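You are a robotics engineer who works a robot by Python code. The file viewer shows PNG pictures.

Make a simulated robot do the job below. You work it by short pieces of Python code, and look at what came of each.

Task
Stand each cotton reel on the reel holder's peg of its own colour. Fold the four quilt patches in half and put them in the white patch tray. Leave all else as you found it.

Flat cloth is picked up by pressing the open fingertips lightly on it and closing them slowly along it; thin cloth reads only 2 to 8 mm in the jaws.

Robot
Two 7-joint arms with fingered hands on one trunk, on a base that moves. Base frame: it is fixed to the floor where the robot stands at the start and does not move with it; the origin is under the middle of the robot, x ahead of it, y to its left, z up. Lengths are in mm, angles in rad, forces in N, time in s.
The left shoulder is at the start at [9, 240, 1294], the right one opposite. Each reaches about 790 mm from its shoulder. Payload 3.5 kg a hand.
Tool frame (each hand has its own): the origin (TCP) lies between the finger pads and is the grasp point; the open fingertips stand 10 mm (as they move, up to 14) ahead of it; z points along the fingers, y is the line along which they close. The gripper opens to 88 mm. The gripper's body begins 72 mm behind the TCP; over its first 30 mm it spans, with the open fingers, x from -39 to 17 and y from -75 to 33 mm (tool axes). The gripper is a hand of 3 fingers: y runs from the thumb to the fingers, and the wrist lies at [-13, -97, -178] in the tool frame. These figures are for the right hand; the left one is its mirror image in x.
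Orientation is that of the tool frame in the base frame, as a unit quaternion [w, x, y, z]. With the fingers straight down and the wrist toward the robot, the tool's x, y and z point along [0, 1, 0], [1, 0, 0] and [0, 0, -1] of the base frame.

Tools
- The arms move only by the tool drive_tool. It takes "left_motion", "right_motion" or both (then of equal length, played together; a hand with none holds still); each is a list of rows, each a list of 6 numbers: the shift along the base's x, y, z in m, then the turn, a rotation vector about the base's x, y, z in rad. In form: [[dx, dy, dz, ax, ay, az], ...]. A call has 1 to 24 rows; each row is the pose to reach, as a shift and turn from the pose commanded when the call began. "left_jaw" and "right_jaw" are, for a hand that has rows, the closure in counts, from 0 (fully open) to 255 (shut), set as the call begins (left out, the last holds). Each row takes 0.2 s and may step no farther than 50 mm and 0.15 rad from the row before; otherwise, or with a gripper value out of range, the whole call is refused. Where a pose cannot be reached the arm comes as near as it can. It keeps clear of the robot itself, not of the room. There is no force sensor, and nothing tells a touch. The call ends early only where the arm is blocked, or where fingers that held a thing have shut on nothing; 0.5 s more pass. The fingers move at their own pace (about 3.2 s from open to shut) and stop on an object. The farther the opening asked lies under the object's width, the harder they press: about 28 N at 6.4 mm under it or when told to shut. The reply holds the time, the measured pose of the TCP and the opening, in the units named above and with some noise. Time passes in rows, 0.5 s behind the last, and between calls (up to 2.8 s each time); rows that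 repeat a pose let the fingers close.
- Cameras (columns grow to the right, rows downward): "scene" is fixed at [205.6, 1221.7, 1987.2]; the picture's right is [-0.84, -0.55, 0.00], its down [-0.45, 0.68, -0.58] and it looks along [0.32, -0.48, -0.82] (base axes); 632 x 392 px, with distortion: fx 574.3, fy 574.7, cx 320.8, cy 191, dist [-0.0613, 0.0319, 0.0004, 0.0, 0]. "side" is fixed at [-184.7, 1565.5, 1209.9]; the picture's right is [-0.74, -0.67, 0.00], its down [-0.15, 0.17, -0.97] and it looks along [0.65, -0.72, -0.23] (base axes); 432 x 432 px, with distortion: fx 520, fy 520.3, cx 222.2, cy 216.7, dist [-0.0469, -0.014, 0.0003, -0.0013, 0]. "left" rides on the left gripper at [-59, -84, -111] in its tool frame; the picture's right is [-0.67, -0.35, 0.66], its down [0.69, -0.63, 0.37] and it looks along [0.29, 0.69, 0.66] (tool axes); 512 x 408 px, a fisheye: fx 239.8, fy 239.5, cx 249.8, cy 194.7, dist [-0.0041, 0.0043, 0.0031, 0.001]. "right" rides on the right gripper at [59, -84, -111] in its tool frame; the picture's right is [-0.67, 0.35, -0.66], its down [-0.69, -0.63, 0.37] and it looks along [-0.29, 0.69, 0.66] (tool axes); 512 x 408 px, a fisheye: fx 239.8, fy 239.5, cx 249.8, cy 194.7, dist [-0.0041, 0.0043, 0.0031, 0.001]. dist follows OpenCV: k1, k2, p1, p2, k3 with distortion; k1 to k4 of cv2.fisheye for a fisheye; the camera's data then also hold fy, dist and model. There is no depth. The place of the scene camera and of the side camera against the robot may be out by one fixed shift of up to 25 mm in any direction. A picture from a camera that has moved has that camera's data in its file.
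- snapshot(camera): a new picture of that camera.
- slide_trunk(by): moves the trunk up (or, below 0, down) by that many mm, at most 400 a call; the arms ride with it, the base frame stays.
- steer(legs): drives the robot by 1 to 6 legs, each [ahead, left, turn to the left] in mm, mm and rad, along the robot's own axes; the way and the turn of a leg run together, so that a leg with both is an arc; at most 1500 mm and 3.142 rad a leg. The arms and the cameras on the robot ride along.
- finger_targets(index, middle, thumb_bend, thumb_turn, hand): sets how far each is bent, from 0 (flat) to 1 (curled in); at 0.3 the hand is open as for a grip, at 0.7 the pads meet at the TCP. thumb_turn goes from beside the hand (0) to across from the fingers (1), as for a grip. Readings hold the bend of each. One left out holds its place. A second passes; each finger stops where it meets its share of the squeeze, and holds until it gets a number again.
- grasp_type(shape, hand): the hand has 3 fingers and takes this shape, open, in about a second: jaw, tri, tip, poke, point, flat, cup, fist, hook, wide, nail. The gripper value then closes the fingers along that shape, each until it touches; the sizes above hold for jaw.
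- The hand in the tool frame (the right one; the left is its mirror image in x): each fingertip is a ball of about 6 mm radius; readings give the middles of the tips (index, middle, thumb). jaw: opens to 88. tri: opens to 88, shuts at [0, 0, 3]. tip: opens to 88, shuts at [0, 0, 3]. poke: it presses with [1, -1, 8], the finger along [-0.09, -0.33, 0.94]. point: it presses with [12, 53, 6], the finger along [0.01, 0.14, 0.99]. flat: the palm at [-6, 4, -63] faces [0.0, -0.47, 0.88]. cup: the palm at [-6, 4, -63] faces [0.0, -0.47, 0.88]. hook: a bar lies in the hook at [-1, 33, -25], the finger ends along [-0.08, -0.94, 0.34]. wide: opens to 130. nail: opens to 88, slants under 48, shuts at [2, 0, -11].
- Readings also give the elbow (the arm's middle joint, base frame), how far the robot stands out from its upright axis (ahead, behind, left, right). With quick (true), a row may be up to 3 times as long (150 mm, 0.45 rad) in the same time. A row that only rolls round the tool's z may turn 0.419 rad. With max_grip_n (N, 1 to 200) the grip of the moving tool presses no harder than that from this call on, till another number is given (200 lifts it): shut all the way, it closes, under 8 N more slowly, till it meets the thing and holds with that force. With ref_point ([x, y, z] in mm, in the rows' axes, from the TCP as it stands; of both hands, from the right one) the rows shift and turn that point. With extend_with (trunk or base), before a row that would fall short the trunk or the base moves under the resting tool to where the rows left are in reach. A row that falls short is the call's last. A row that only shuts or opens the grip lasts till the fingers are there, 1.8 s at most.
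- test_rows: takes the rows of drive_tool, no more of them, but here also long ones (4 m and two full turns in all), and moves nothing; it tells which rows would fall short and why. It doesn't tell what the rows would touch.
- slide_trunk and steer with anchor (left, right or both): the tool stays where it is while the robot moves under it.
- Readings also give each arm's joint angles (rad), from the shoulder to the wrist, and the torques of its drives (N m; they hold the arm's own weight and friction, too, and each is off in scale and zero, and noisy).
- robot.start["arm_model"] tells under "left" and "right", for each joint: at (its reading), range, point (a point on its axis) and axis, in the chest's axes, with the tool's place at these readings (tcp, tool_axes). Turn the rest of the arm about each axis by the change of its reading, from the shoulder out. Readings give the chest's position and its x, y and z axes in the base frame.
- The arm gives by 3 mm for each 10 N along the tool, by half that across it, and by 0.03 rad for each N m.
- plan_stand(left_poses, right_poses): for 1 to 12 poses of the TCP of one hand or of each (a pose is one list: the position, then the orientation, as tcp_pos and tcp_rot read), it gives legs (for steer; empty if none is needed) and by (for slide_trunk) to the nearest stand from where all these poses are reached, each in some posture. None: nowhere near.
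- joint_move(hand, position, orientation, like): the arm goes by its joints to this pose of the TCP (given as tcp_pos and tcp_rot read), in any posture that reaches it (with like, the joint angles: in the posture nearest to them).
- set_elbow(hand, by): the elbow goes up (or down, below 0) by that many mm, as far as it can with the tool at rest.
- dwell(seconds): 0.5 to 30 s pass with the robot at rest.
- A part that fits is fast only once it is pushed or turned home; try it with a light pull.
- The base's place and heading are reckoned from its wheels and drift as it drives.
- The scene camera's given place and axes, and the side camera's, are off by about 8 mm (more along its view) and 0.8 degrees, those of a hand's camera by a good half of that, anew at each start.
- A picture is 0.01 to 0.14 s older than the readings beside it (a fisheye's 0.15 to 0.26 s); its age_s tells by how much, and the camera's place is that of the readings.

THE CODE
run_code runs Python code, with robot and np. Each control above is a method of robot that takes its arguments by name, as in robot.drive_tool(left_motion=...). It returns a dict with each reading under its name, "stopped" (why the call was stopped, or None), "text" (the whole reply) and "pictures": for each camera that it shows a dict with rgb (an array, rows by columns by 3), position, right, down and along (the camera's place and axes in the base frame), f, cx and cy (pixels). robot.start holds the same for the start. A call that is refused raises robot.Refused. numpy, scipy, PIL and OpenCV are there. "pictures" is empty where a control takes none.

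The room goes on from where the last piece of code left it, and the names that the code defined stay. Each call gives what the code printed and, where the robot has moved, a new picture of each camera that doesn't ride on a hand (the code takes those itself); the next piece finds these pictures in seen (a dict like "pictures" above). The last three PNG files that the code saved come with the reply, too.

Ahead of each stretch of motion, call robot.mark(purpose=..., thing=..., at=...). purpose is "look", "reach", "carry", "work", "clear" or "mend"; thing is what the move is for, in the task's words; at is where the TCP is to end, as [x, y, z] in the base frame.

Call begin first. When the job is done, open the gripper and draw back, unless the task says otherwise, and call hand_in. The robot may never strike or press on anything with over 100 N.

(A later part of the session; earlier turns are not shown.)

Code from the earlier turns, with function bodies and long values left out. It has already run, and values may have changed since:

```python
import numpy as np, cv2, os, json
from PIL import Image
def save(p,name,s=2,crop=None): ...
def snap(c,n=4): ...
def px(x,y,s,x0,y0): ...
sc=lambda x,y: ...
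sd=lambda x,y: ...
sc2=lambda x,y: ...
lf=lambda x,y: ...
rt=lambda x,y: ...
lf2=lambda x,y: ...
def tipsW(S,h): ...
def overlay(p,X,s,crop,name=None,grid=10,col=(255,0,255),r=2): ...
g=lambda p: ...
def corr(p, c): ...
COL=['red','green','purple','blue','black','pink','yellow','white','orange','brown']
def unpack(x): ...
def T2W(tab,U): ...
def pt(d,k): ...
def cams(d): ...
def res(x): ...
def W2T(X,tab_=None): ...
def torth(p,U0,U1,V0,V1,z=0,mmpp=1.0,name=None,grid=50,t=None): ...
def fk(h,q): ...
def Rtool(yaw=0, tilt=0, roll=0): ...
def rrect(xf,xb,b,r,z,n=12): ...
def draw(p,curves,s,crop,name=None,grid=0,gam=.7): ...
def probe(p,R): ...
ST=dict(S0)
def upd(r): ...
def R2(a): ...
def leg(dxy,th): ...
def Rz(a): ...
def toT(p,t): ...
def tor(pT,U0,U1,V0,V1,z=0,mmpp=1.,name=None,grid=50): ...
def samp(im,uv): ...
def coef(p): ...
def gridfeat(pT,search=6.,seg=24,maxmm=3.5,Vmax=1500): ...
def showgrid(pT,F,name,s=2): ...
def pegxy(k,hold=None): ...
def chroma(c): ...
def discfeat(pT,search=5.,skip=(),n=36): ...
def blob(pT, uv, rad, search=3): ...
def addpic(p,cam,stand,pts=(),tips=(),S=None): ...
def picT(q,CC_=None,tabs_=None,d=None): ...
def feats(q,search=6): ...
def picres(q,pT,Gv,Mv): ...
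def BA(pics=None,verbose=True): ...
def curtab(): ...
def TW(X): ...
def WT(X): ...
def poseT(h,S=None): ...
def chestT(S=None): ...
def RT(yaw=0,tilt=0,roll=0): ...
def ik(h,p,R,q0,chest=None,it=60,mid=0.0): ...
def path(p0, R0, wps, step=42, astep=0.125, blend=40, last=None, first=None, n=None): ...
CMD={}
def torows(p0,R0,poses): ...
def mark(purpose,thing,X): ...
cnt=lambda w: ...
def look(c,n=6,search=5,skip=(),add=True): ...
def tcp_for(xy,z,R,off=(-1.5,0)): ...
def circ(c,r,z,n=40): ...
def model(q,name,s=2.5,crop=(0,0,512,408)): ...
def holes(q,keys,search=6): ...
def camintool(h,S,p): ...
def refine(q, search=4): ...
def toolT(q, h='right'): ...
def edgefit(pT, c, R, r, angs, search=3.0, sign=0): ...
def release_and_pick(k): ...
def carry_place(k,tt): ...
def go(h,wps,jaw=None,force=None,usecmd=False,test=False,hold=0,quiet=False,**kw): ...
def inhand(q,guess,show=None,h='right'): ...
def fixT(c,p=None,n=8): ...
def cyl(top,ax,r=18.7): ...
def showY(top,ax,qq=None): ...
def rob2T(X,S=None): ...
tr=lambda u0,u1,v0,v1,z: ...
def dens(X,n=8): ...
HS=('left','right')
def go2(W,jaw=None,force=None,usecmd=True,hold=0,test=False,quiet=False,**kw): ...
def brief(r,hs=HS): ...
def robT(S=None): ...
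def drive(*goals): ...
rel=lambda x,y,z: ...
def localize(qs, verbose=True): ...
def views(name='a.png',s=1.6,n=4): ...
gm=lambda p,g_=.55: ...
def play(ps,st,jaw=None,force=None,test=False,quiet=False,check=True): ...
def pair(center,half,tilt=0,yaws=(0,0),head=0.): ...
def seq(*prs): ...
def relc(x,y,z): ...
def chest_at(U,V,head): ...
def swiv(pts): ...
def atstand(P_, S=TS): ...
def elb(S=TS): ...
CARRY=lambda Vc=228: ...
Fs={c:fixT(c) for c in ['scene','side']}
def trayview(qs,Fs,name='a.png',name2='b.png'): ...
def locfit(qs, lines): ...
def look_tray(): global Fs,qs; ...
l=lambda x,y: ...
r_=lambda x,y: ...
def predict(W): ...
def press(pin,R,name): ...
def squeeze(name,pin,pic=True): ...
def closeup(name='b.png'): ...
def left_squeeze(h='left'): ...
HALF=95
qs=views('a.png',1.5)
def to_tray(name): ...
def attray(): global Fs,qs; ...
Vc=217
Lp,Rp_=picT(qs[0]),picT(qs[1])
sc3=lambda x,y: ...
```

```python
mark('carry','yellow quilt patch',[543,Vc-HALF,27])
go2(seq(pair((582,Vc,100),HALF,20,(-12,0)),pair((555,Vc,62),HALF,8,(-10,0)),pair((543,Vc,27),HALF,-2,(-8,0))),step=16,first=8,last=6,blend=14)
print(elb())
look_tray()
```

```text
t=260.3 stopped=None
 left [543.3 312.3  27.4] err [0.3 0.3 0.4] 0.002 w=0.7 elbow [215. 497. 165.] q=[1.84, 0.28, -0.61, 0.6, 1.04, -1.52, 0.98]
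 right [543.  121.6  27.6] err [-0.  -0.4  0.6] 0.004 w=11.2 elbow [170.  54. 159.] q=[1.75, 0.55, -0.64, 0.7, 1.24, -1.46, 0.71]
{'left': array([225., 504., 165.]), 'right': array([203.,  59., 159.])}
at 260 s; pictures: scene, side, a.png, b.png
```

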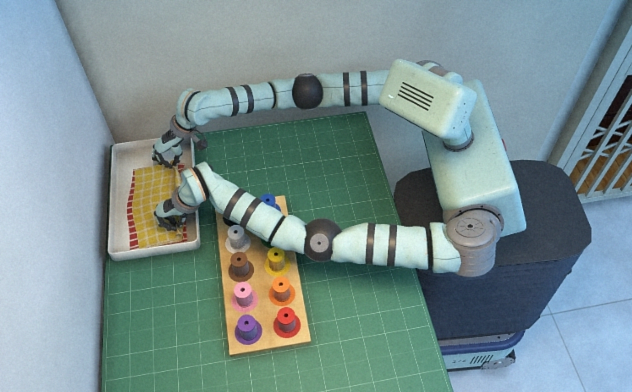

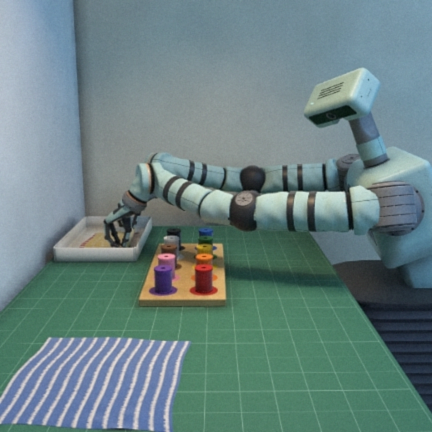

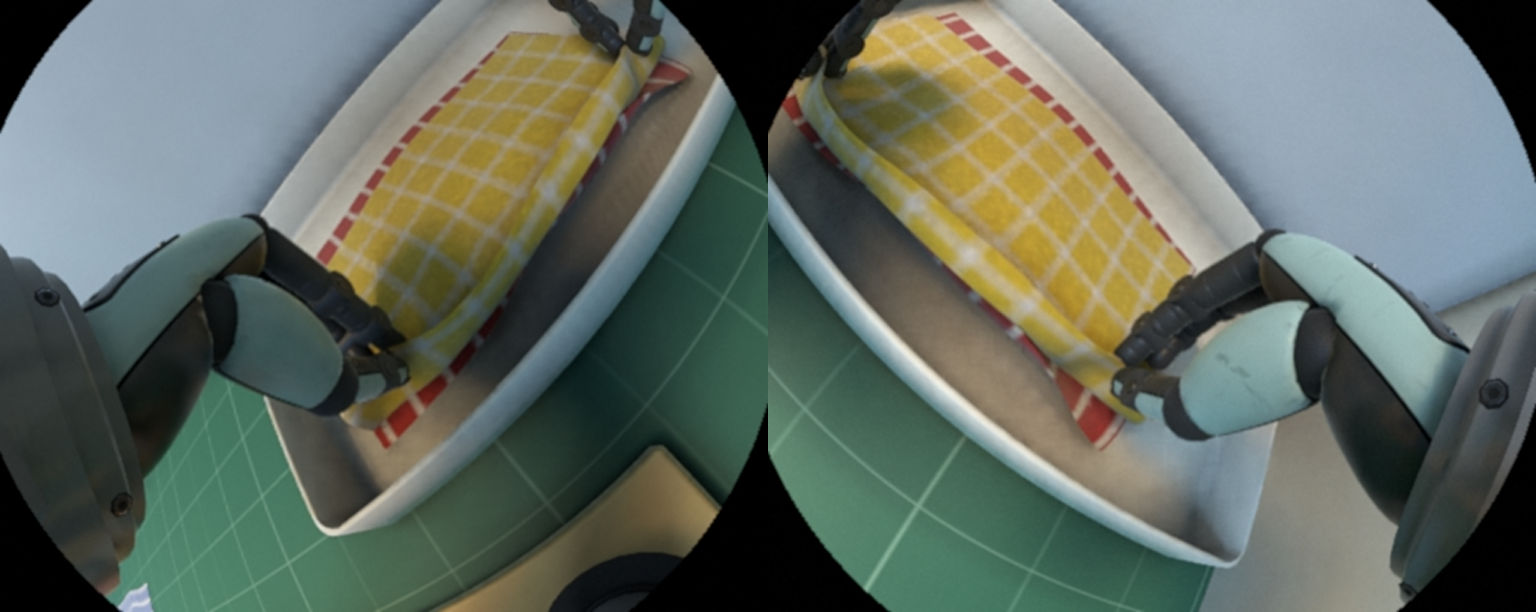

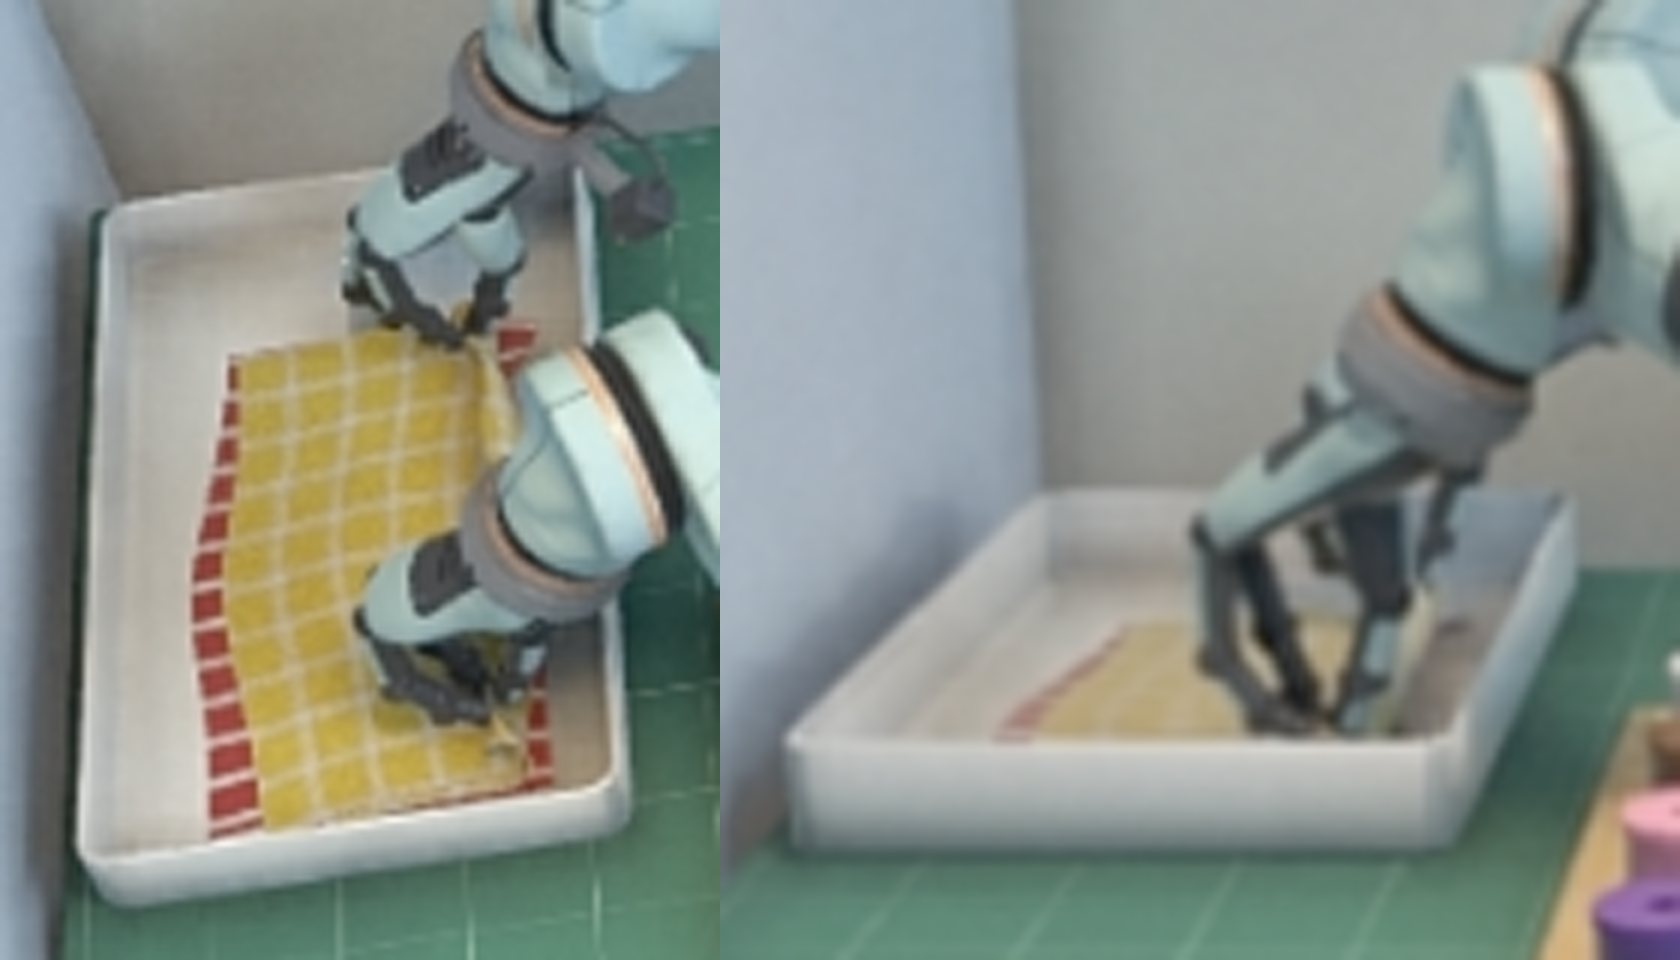

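```python
mark('clear','yellow quilt patch',[560,Vc-HALF,125])
go2(None,jaw=cnt(34),hold=1)
go2(seq(pair((548,Vc,70),HALF,0,(-8,0)),pair((560,Vc,125),HALF,8,(-8,0))),step=22,first=6,last=10,blend=20)
print(elb())
look_tray()
qs=[look(h,skip=COL,add=False) for h in HS]
Image.fromarray(np.hstack([tor(picT(q),480,710,20,390,8,.47) for q in qs]).astype(np.uint8)).save('c.png')
```

```text
t=261.5 stopped=None
 left [543.4 312.3  27.4] err [0.4 0.3 0.4] 0.002 w=32.0 elbow [215. 497. 165.] q=[1.84, 0.28, -0.61, 0.6, 1.04, -1.52, 0.98]
 right [543.  121.5  27.6] err [ 0.  -0.5  0.6] 0.004 w=32.0 elbow [170.  54. 159.] q=[1.75, 0.55, -0.64, 0.7, 1.24, -1.46, 0.71]
t=263.4 stopped=None
 left [560.2 312.1 125.3] err [0.2 0.1 0.3] 0.006 w=32.3 elbow [218. 504. 200.] q=[1.94, 0.33, -0.58, 0.67, 1.0, -1.53, 1.01]
 right [560.  121.6 125.4] err [-0.  -0.4  0.4] 0.003 w=32.0 elbow [169.  47. 199.] q=[1.86, 0.61, -0.65, 0.75, 1.24, -1.43, 0.74]
{'left': array([228., 511., 200.]), 'right': array([202.,  52., 199.])}
at 263 s; pictures: scene, side, a.png, b.png, c.png
```

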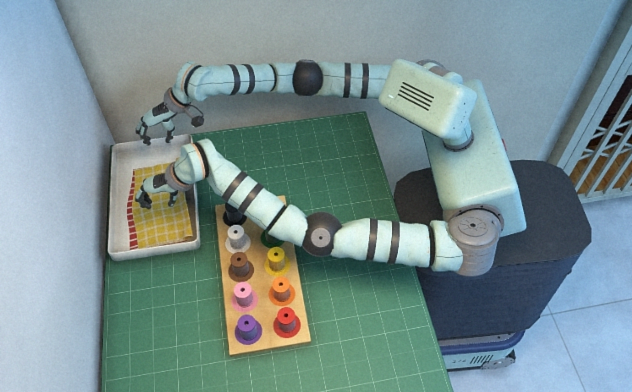

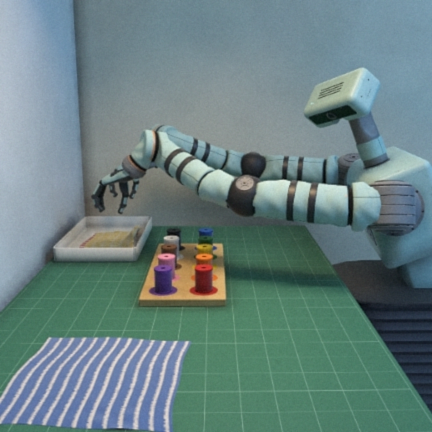

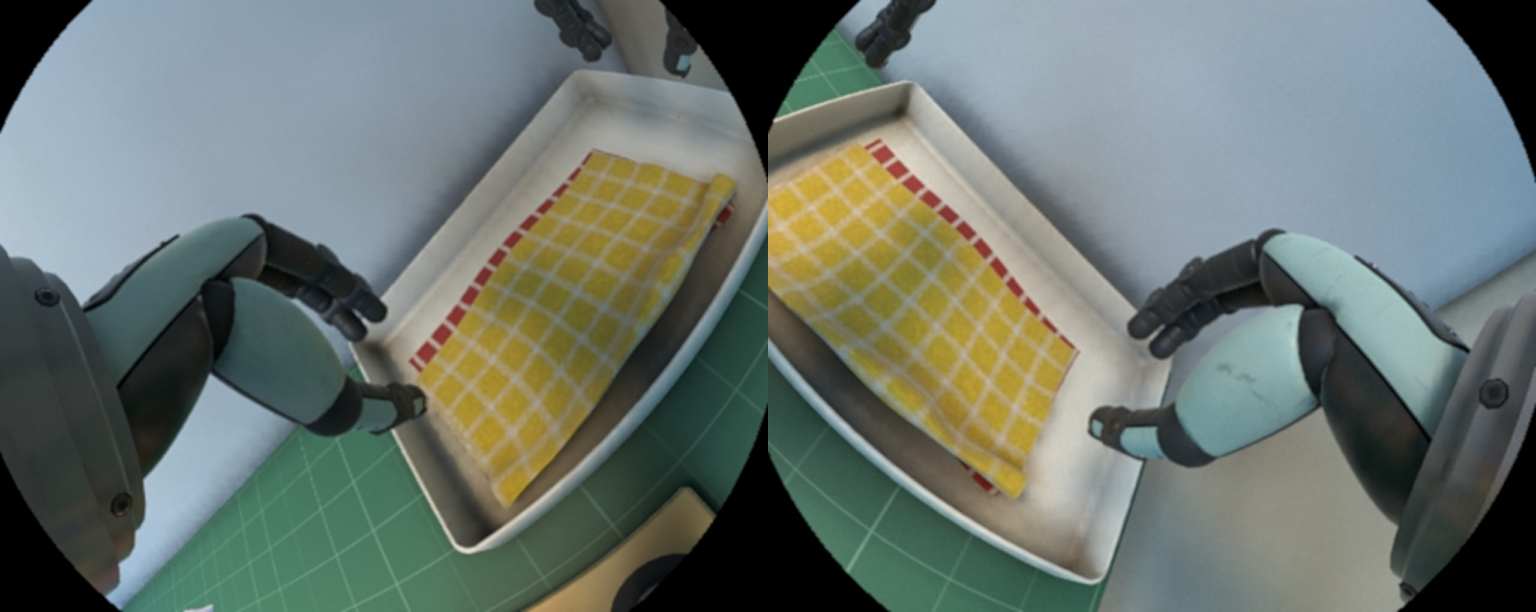

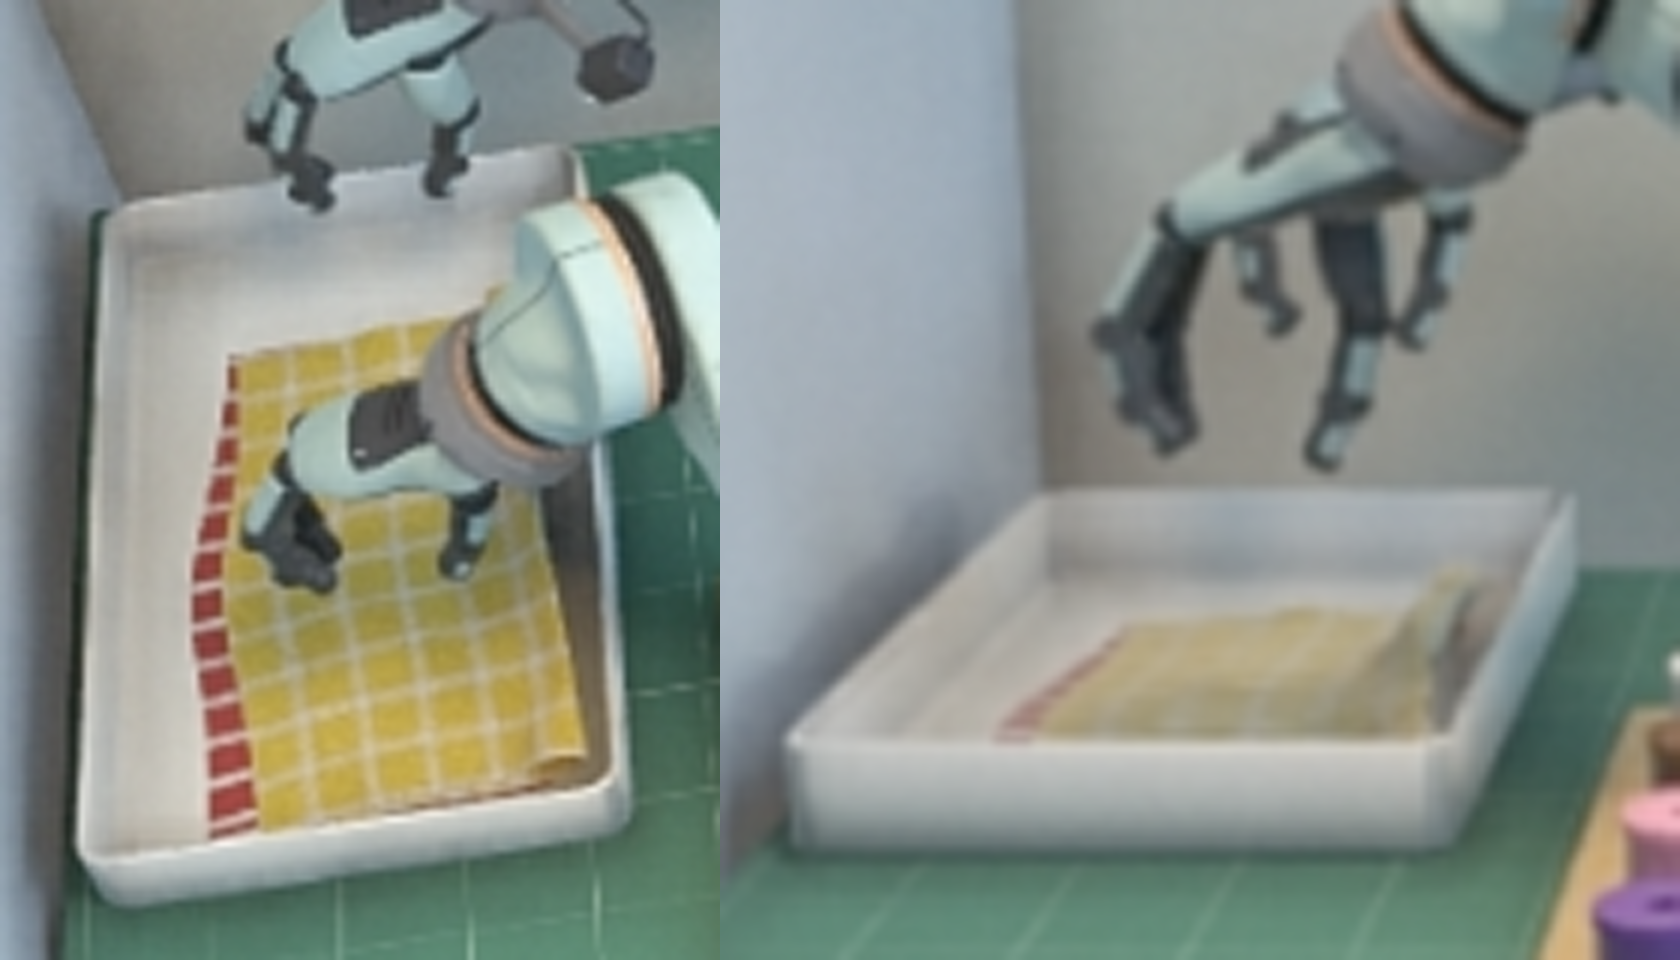

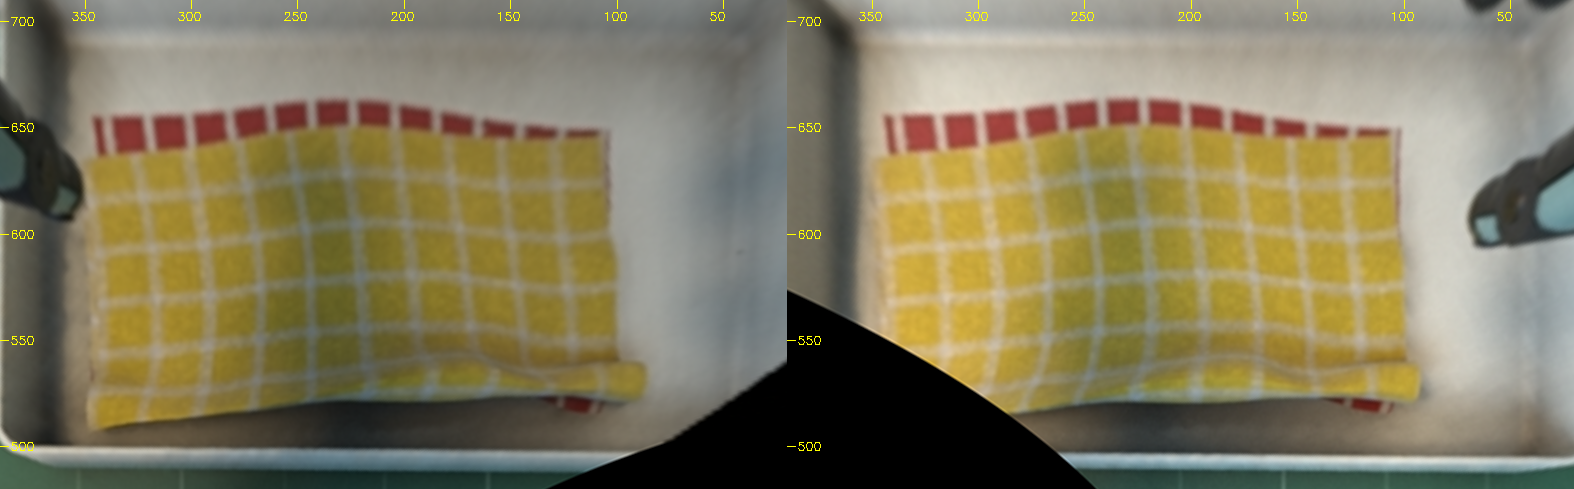

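```python
L=snap('left',6); Rr=snap('right',6)
Image.fromarray(np.hstack([save(gm(L,.8),None,7,(400,80,512,200)),save(gm(Rr,.8),None,7,(80,240,200,360))])).save('a.png')
Image.fromarray(np.hstack([save(gm(L,.8),None,7,(260,230,380,350)),save(gm(Fs['side'],.6),None,14,(95,205,155,265))])).save('b.png')
```

```text
at 263 s; pictures: a.png, b.png
```

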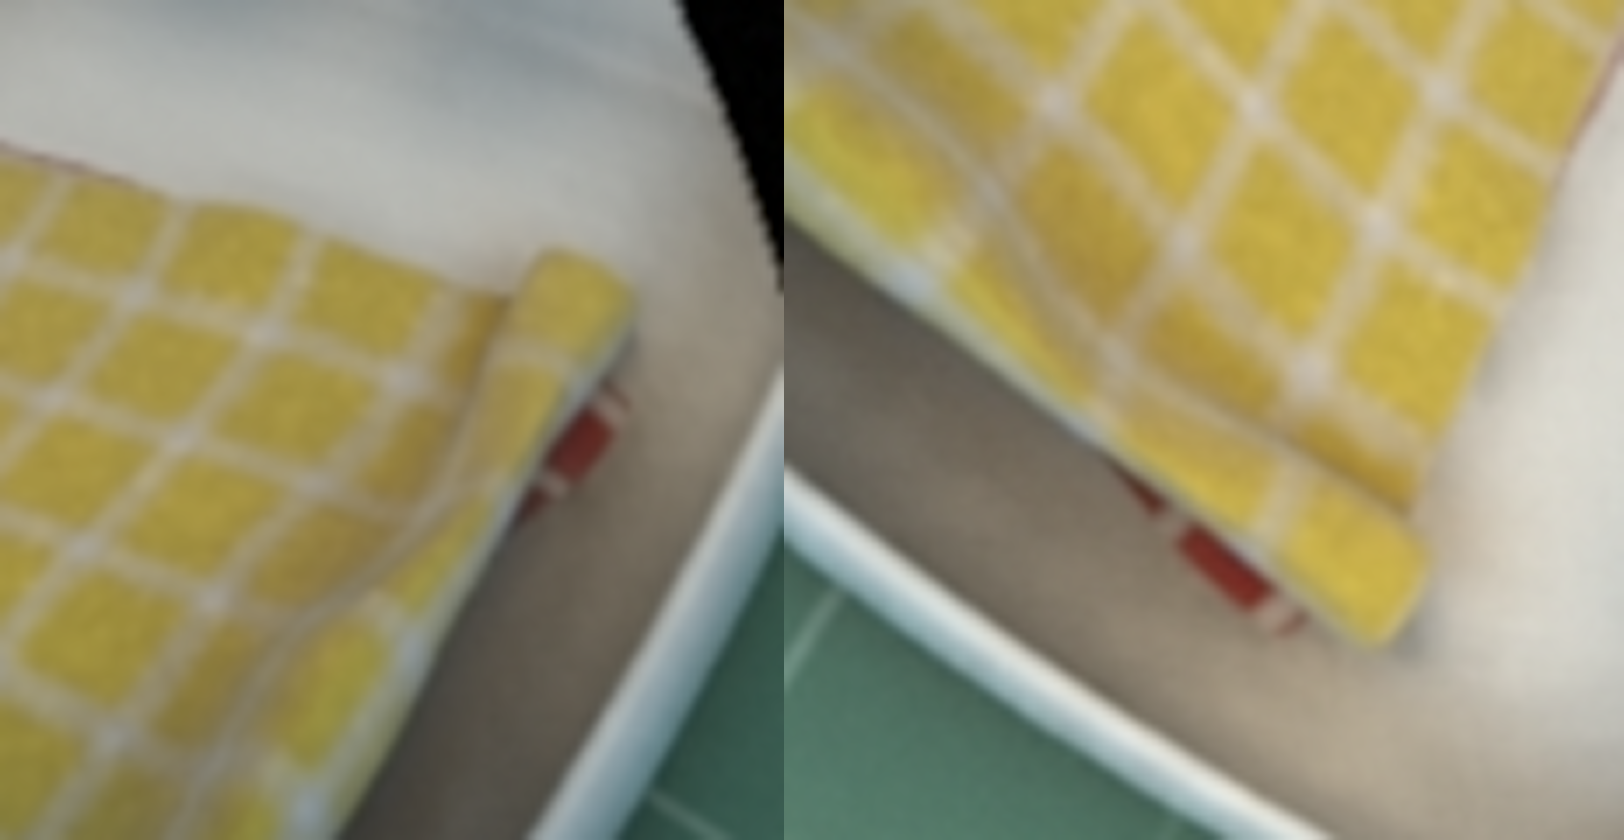

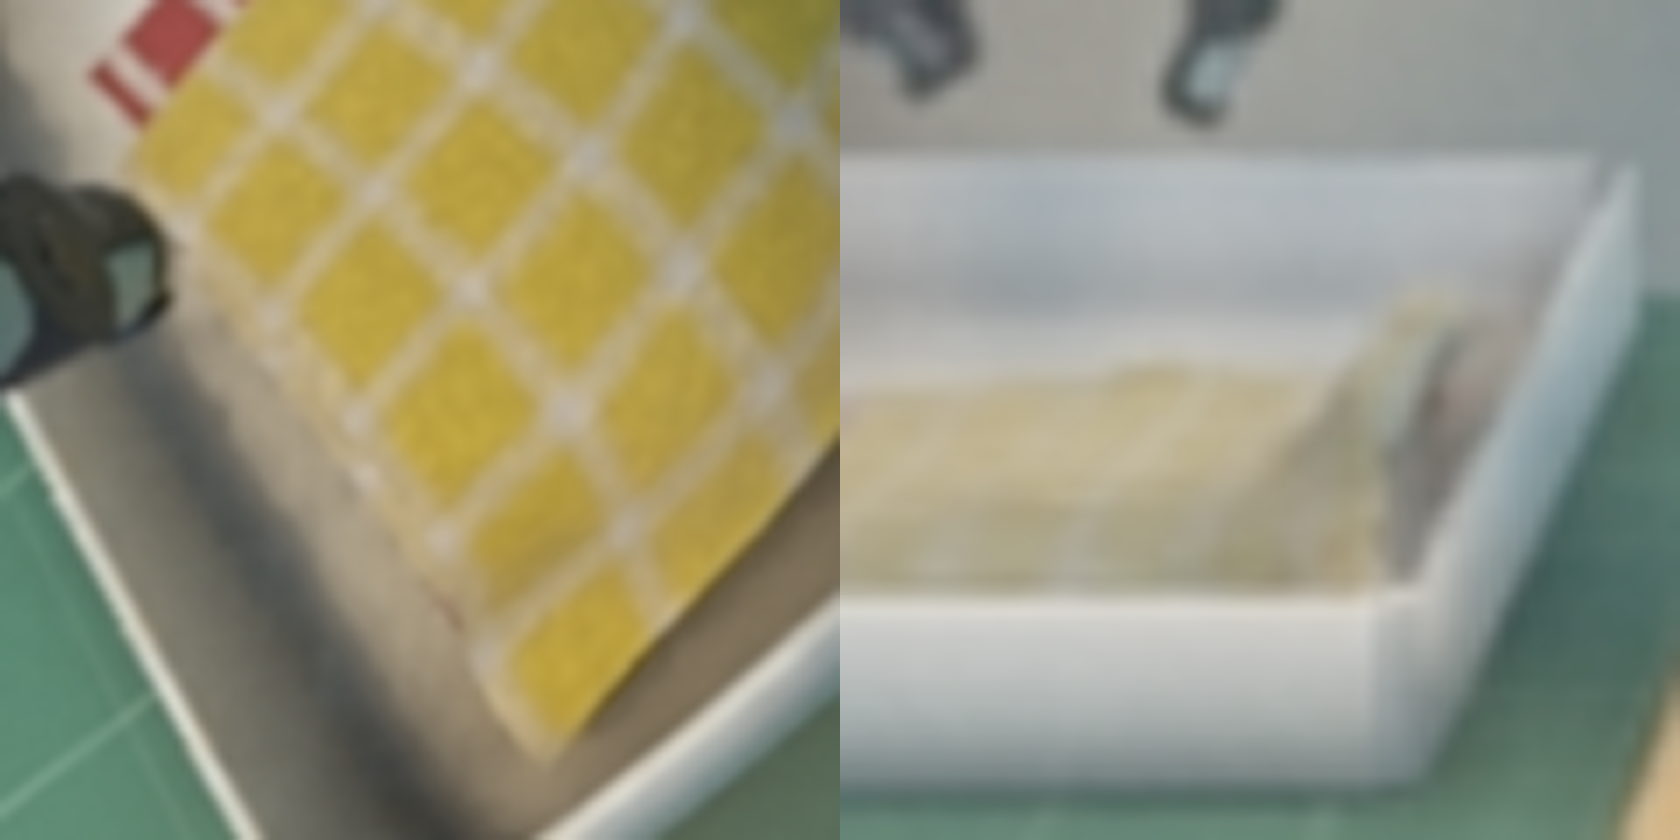

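```python
pl,pr=[picT(q) for q in qs]
def cl(x,y): return (400+x/7-.5,80+y/7-.5)
def cr(x,y): return (80+(x-784)/7-.5,240+y/7-.5)
for nm,a,b in [('end far',(550,250),(1425,555)),('end near',(635,300),(1380,645)),('line1 top',(530,355),(1290,490)),('x 1/1',(402,380),(1305,378)),('x 2/1',(315,488),(1180,245)),('x 3/1',(213,598),(1055,103)),('x 1/2',(265,330),(1375,228)),('x2/2',(180,440),(1255,103)),('x2/0',(455,495),(1112,352)),('x3/0',(300,620),(995,190)),('x 3/-1',(402,640),(912,280)),('red',(615,400),(1285,622))]:
    X,e=tri([(pl,cl(*a)),(pr,cr(*b))]); print(nm,X.round(1),e)
```

```text
end far [532.4 100.9  23.8] [[0.1, 0.0], [0.0, -0.1]]
end near [519.9  98.4  17.6] [[-0.3, -0.1], [-0.1, 0.3]]
line1 top [528.2 120.6  25.1] [[-0.7, -0.4], [-0.4, 0.8]]
x 1/1 [549.6 120.8   7.1] [[0.4, 0.2], [0.2, -0.5]]
x 2/1 [553.2 144.7   7.3] [[-0.0, -0.0], [-0.0, 0.0]]
x 3/1 [556.8 169.    8.5] [[-0.1, -0.0], [-0.0, 0.1]]
x 1/2 [573.6 123.5   8.9] [[0.2, 0.1], [0.1, -0.2]]
x2/2 [577.3 146.9   6.8] [[-0.2, -0.1], [-0.1, 0.2]]
x2/0 [527.5 147.9  27.6] [[-1.3, -0.7], [-0.8, 1.4]]
x3/0 [539.9 168.9  15.7] [[0.4, 0.2], [0.2, -0.4]]
x 3/-1 [520.5 171.4  30.1] [[0.8, 0.4], [0.4, -0.9]]
red [519.3 106.3   4.6] [[0.2, 0.1], [0.1, -0.2]]
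at 263 s; pictures: none, as the robot has not moved
```

```python
print(ST['right_fingertips'])
mark('work','yellow quilt patch (smooth the fold)',[541,140,24])
go('right',[((571,138,55),RT(0,0)),((571,140,27),RT(0,-2)),((541,140,24),RT(0,-4))],usecmd=True,step=24,first=12,last=5,blend=[20,8])
print(WT(tipsW(ST,'right')))
Lq=snap('left',3)
mark('clear','yellow quilt patch',[560,122,125])
go('right',[((544,138,60),RT(0,-2)),((560,122,125),RT(0,8))],usecmd=True,step=28,first=10,last=12,blend=20)
look_tray()
qs=[look(h,skip=COL,add=False) for h in HS]
Image.fromarray(np.hstack([tor(picT(q),480,710,20,390,8,.47) for q in qs]).astype(np.uint8)).save('c.png')
```

```text
[[4.9, 22.9, 4.6], [-9.2, 22.4, 2.3], [-0.3, -23.2, 2.7]]
Traceback (most recent call last):
  File "code79", line 3, in <module>
    go('right',[((571,138,55),RT(0,0)),((571,140,27),RT(0,-2)),((541,140,24),RT(0,-4))],usecmd=True,step=24,first=12,last=5,blend=[20,8])
    ~~^^^^^^^^^^^^^^^^^^^^^^^^^^^^^^^^^^^^^^^^^^^^^^^^^^^^^^^^^^^^^^^^^^^^^^^^^^^^^^^^^^^^^^^^^^^^^^^^^^^^^^^^^^^^^^^^^^^^^^^^^^^^^^^^^^^
  File "code27", line 9, in go
    assert 'every row is in reach' in t,t
           ^^^^^^^^^^^^^^^^^^^^^^^^^^^^
AssertionError: right hand would fall short: row 4, 5 (row 4: the arm is stretched; short by 20.0 mm and 0.035 rad; another posture of the arm reaches the last pose; with extend_with the robot looks for a place from which the rows are in reach)
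right fingertips at the last pose, as now bent (base frame): [[1036.0, 604.0, 799.0], [1045.0, 593.0, 800.0], [1004.0, 570.0, 803.0]]
at 263 s; pictures: scene, side
```

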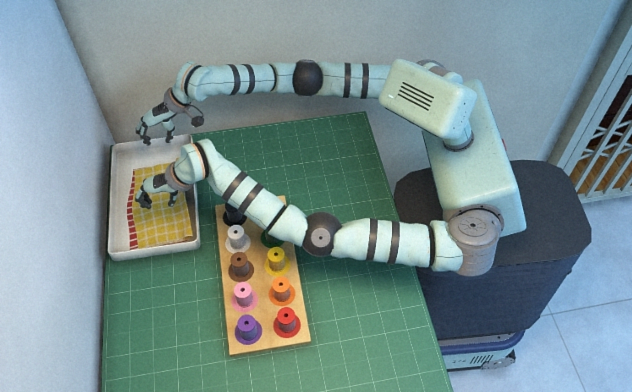

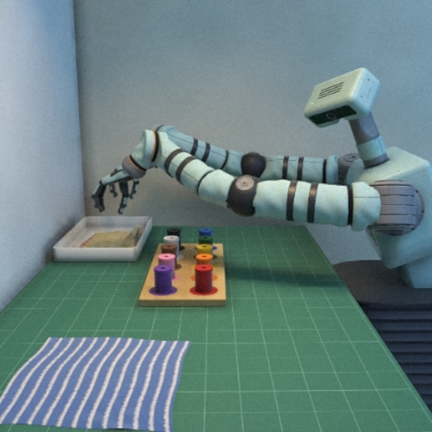

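```python
W_=[((567,136,58),RT(0,9)),((567,138,30),RT(0,9)),((541,140,24),RT(0,-2))]
go('right',W_,usecmd=True,step=24,first=12,last=5,blend=[20,8])
print(WT(tipsW(ST,'right')))
Lq=snap('left',3)
mark('clear','yellow quilt patch',[560,122,125])
go('right',[((544,138,60),RT(0,0)),((560,122,125),RT(0,8))],usecmd=True,step=28,first=10,last=12,blend=20)
look_tray()
qs=[look(h,skip=COL,add=False) for h in HS]
Image.fromarray(np.hstack([tor(picT(q),480,710,20,390,8,.47) for q in qs]).astype(np.uint8)).save('c.png')
```

```text
t=265.3 stopped=None
 right [540.7 140.1  24.4] err [-0.3  0.1  0.4] 0.006 w=32.0 elbow [170.  58. 155.] q=[1.74, 0.53, -0.66, 0.74, 1.23, -1.46, 0.77]
[[563.4 145.   19.1]
 [563.  130.9  21.4]
 [517.4 139.7  22.4]]
t=267.1 stopped=None
 right [560.1 121.5 126.2] err [ 0.1 -0.5  1.2] 0.004 w=32.0 elbow [170.  47. 196.] q=[1.85, 0.6, -0.61, 0.76, 1.21, -1.44, 0.73]
at 267 s; pictures: scene, side, a.png, b.png, c.png
```

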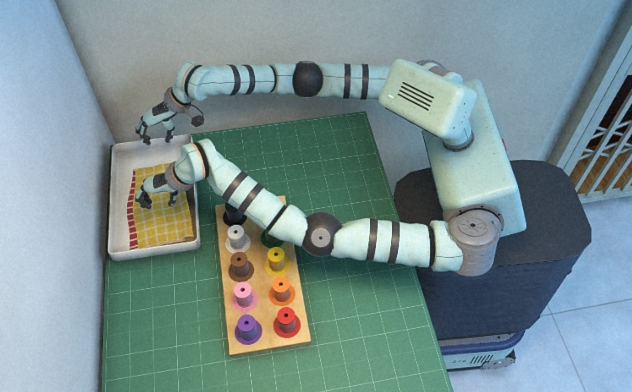

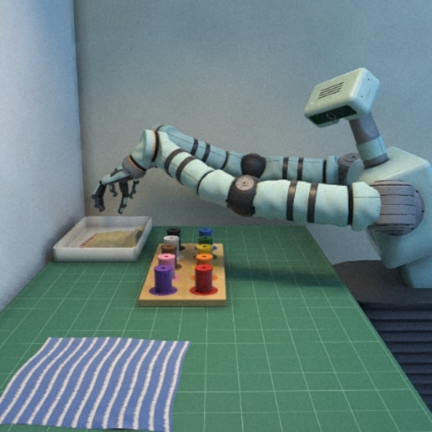

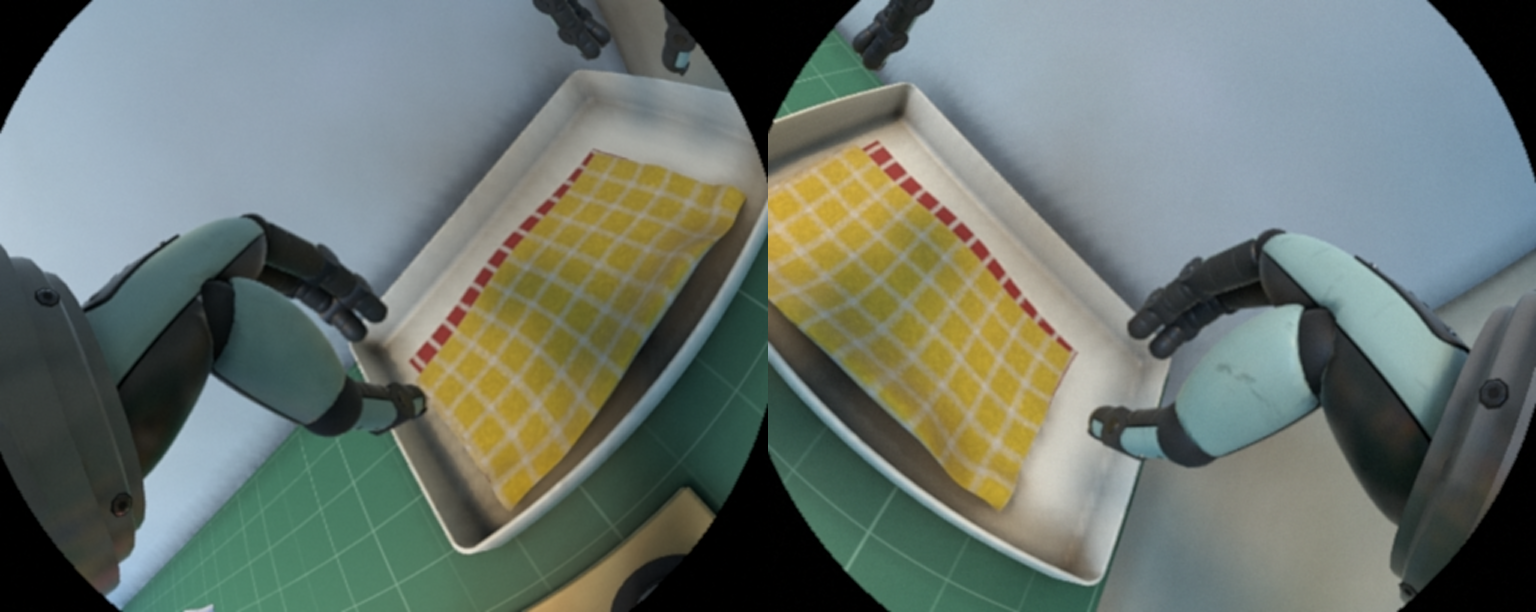

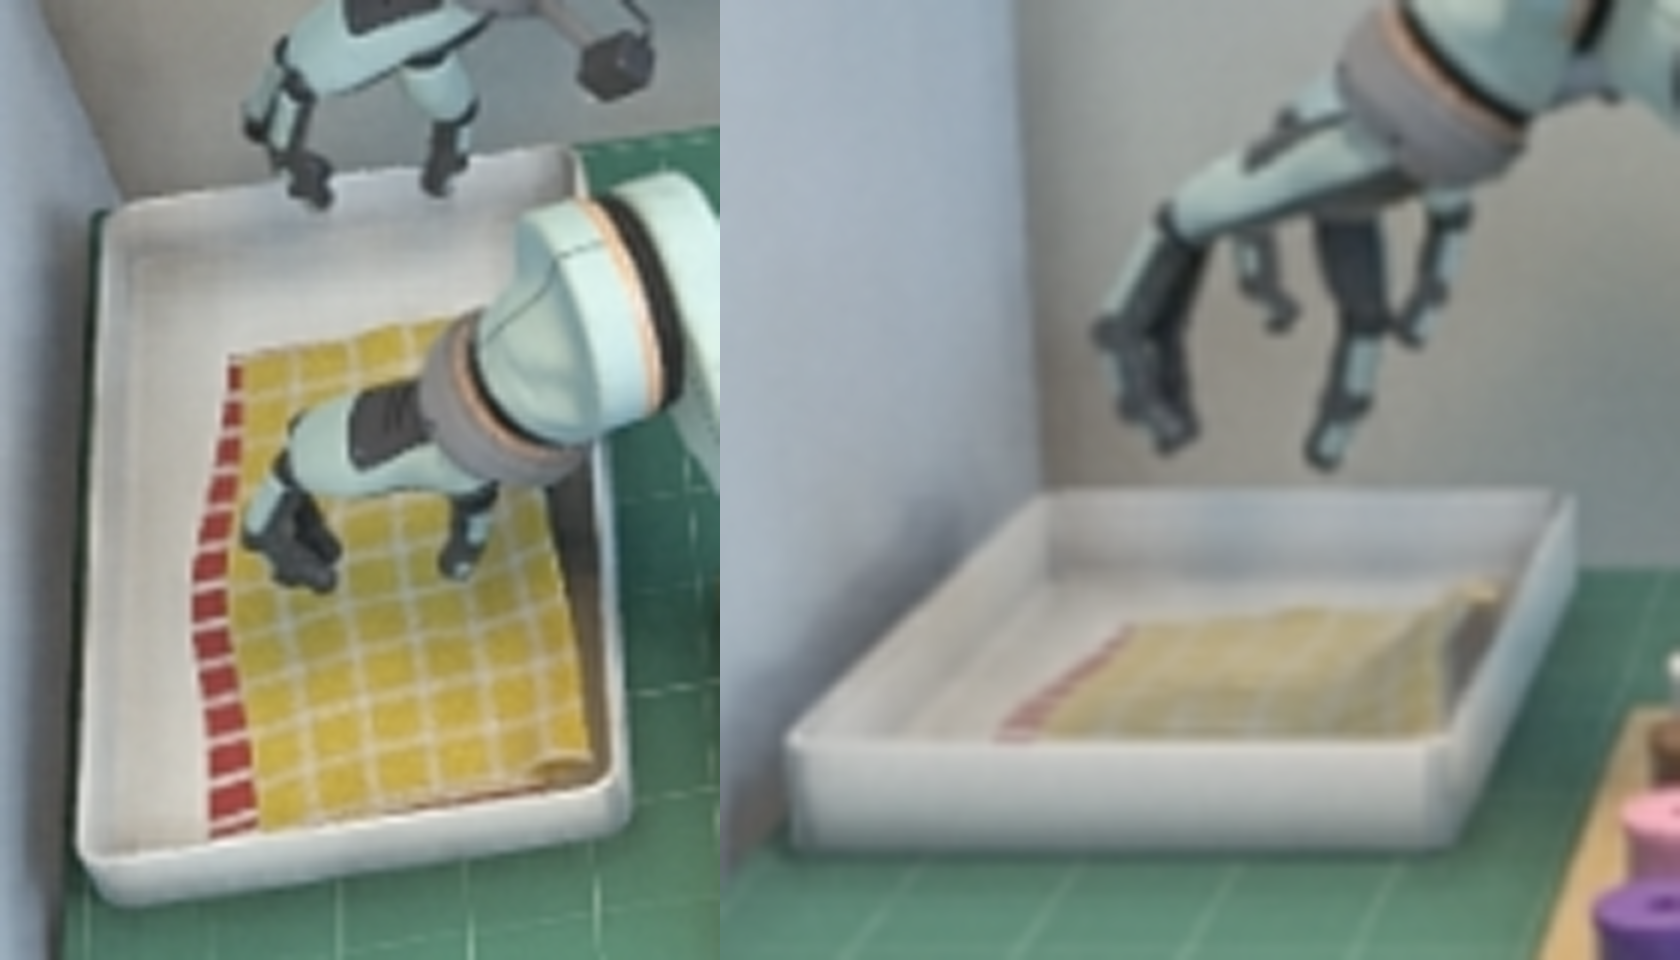

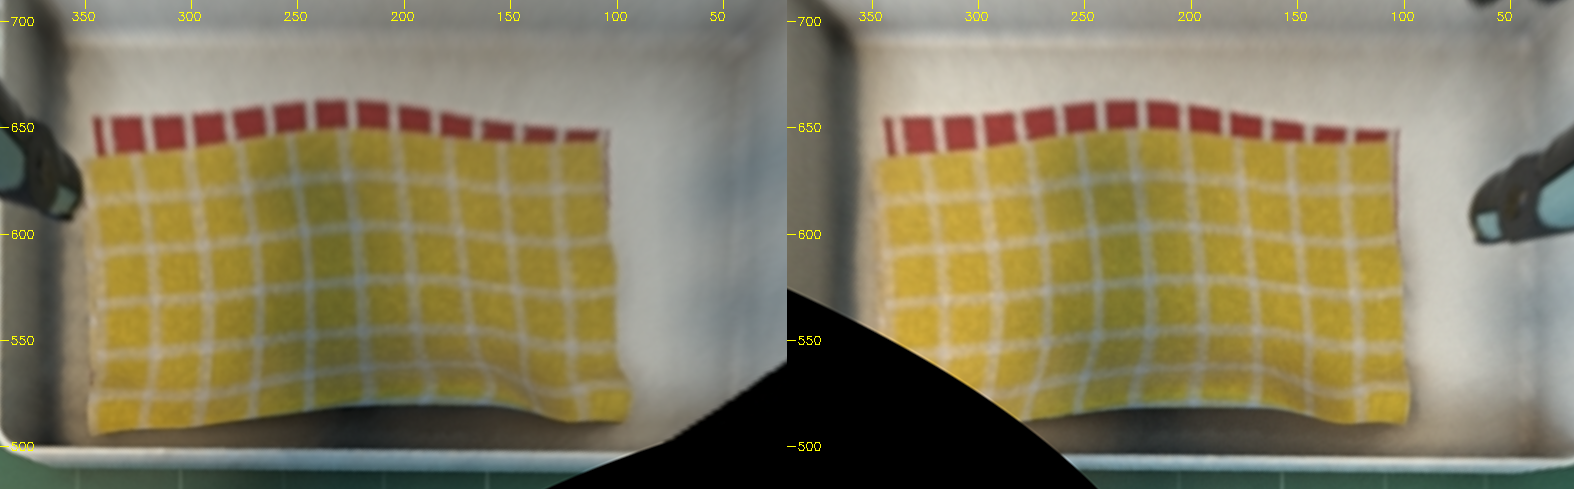

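```python
mark('reach','blue quilt patch',[461,811,8])
drive((-288,945,-3.3))
qs=[look(h,skip=COL,add=False) for h in HS]
localize(qs)
for h in HS: CMD[h]=poseT(h); print(h,CMD[h][0].round(1))
print(elb())
Image.fromarray(np.hstack([save(q['p'],None,1.5) for q in qs])).save('a.png')
Image.fromarray(np.hstack([tor(picT(q),310,630,750,1110,1,.45) for q in qs]).astype(np.uint8)).save('c.png')
```

```text
robot at [-289.8  930.4] -3.49
t=270.5 stopped=None
 left [520.7 913.  125.4] w=32.3 elbow [ 170. 1092.  198.] q=[1.93, 0.34, -0.58, 0.7, 0.99, -1.54, 1.02]
 right [529.6 722.3 125.3] w=32.0 elbow [143. 632. 195.] q=[1.85, 0.6, -0.61, 0.76, 1.2, -1.44, 0.73]
robot at [-299.   930.2] -2.58 drift [ -1.4  -7.    0.  -15.9]
  left 71 0 mad 0.38 seen-told [-0.1  0.1  0.8]
  right 83 0 mad 0.4 seen-told [ 0.1 -0.2  0.4]
left [511.7 925.7 125.4]
right [523.6 735.1 125.3]
{'left': array([229., 514., 198.]), 'right': array([205.,  53., 195.])}
at 270 s; pictures: scene, side, a.png, c.png
```

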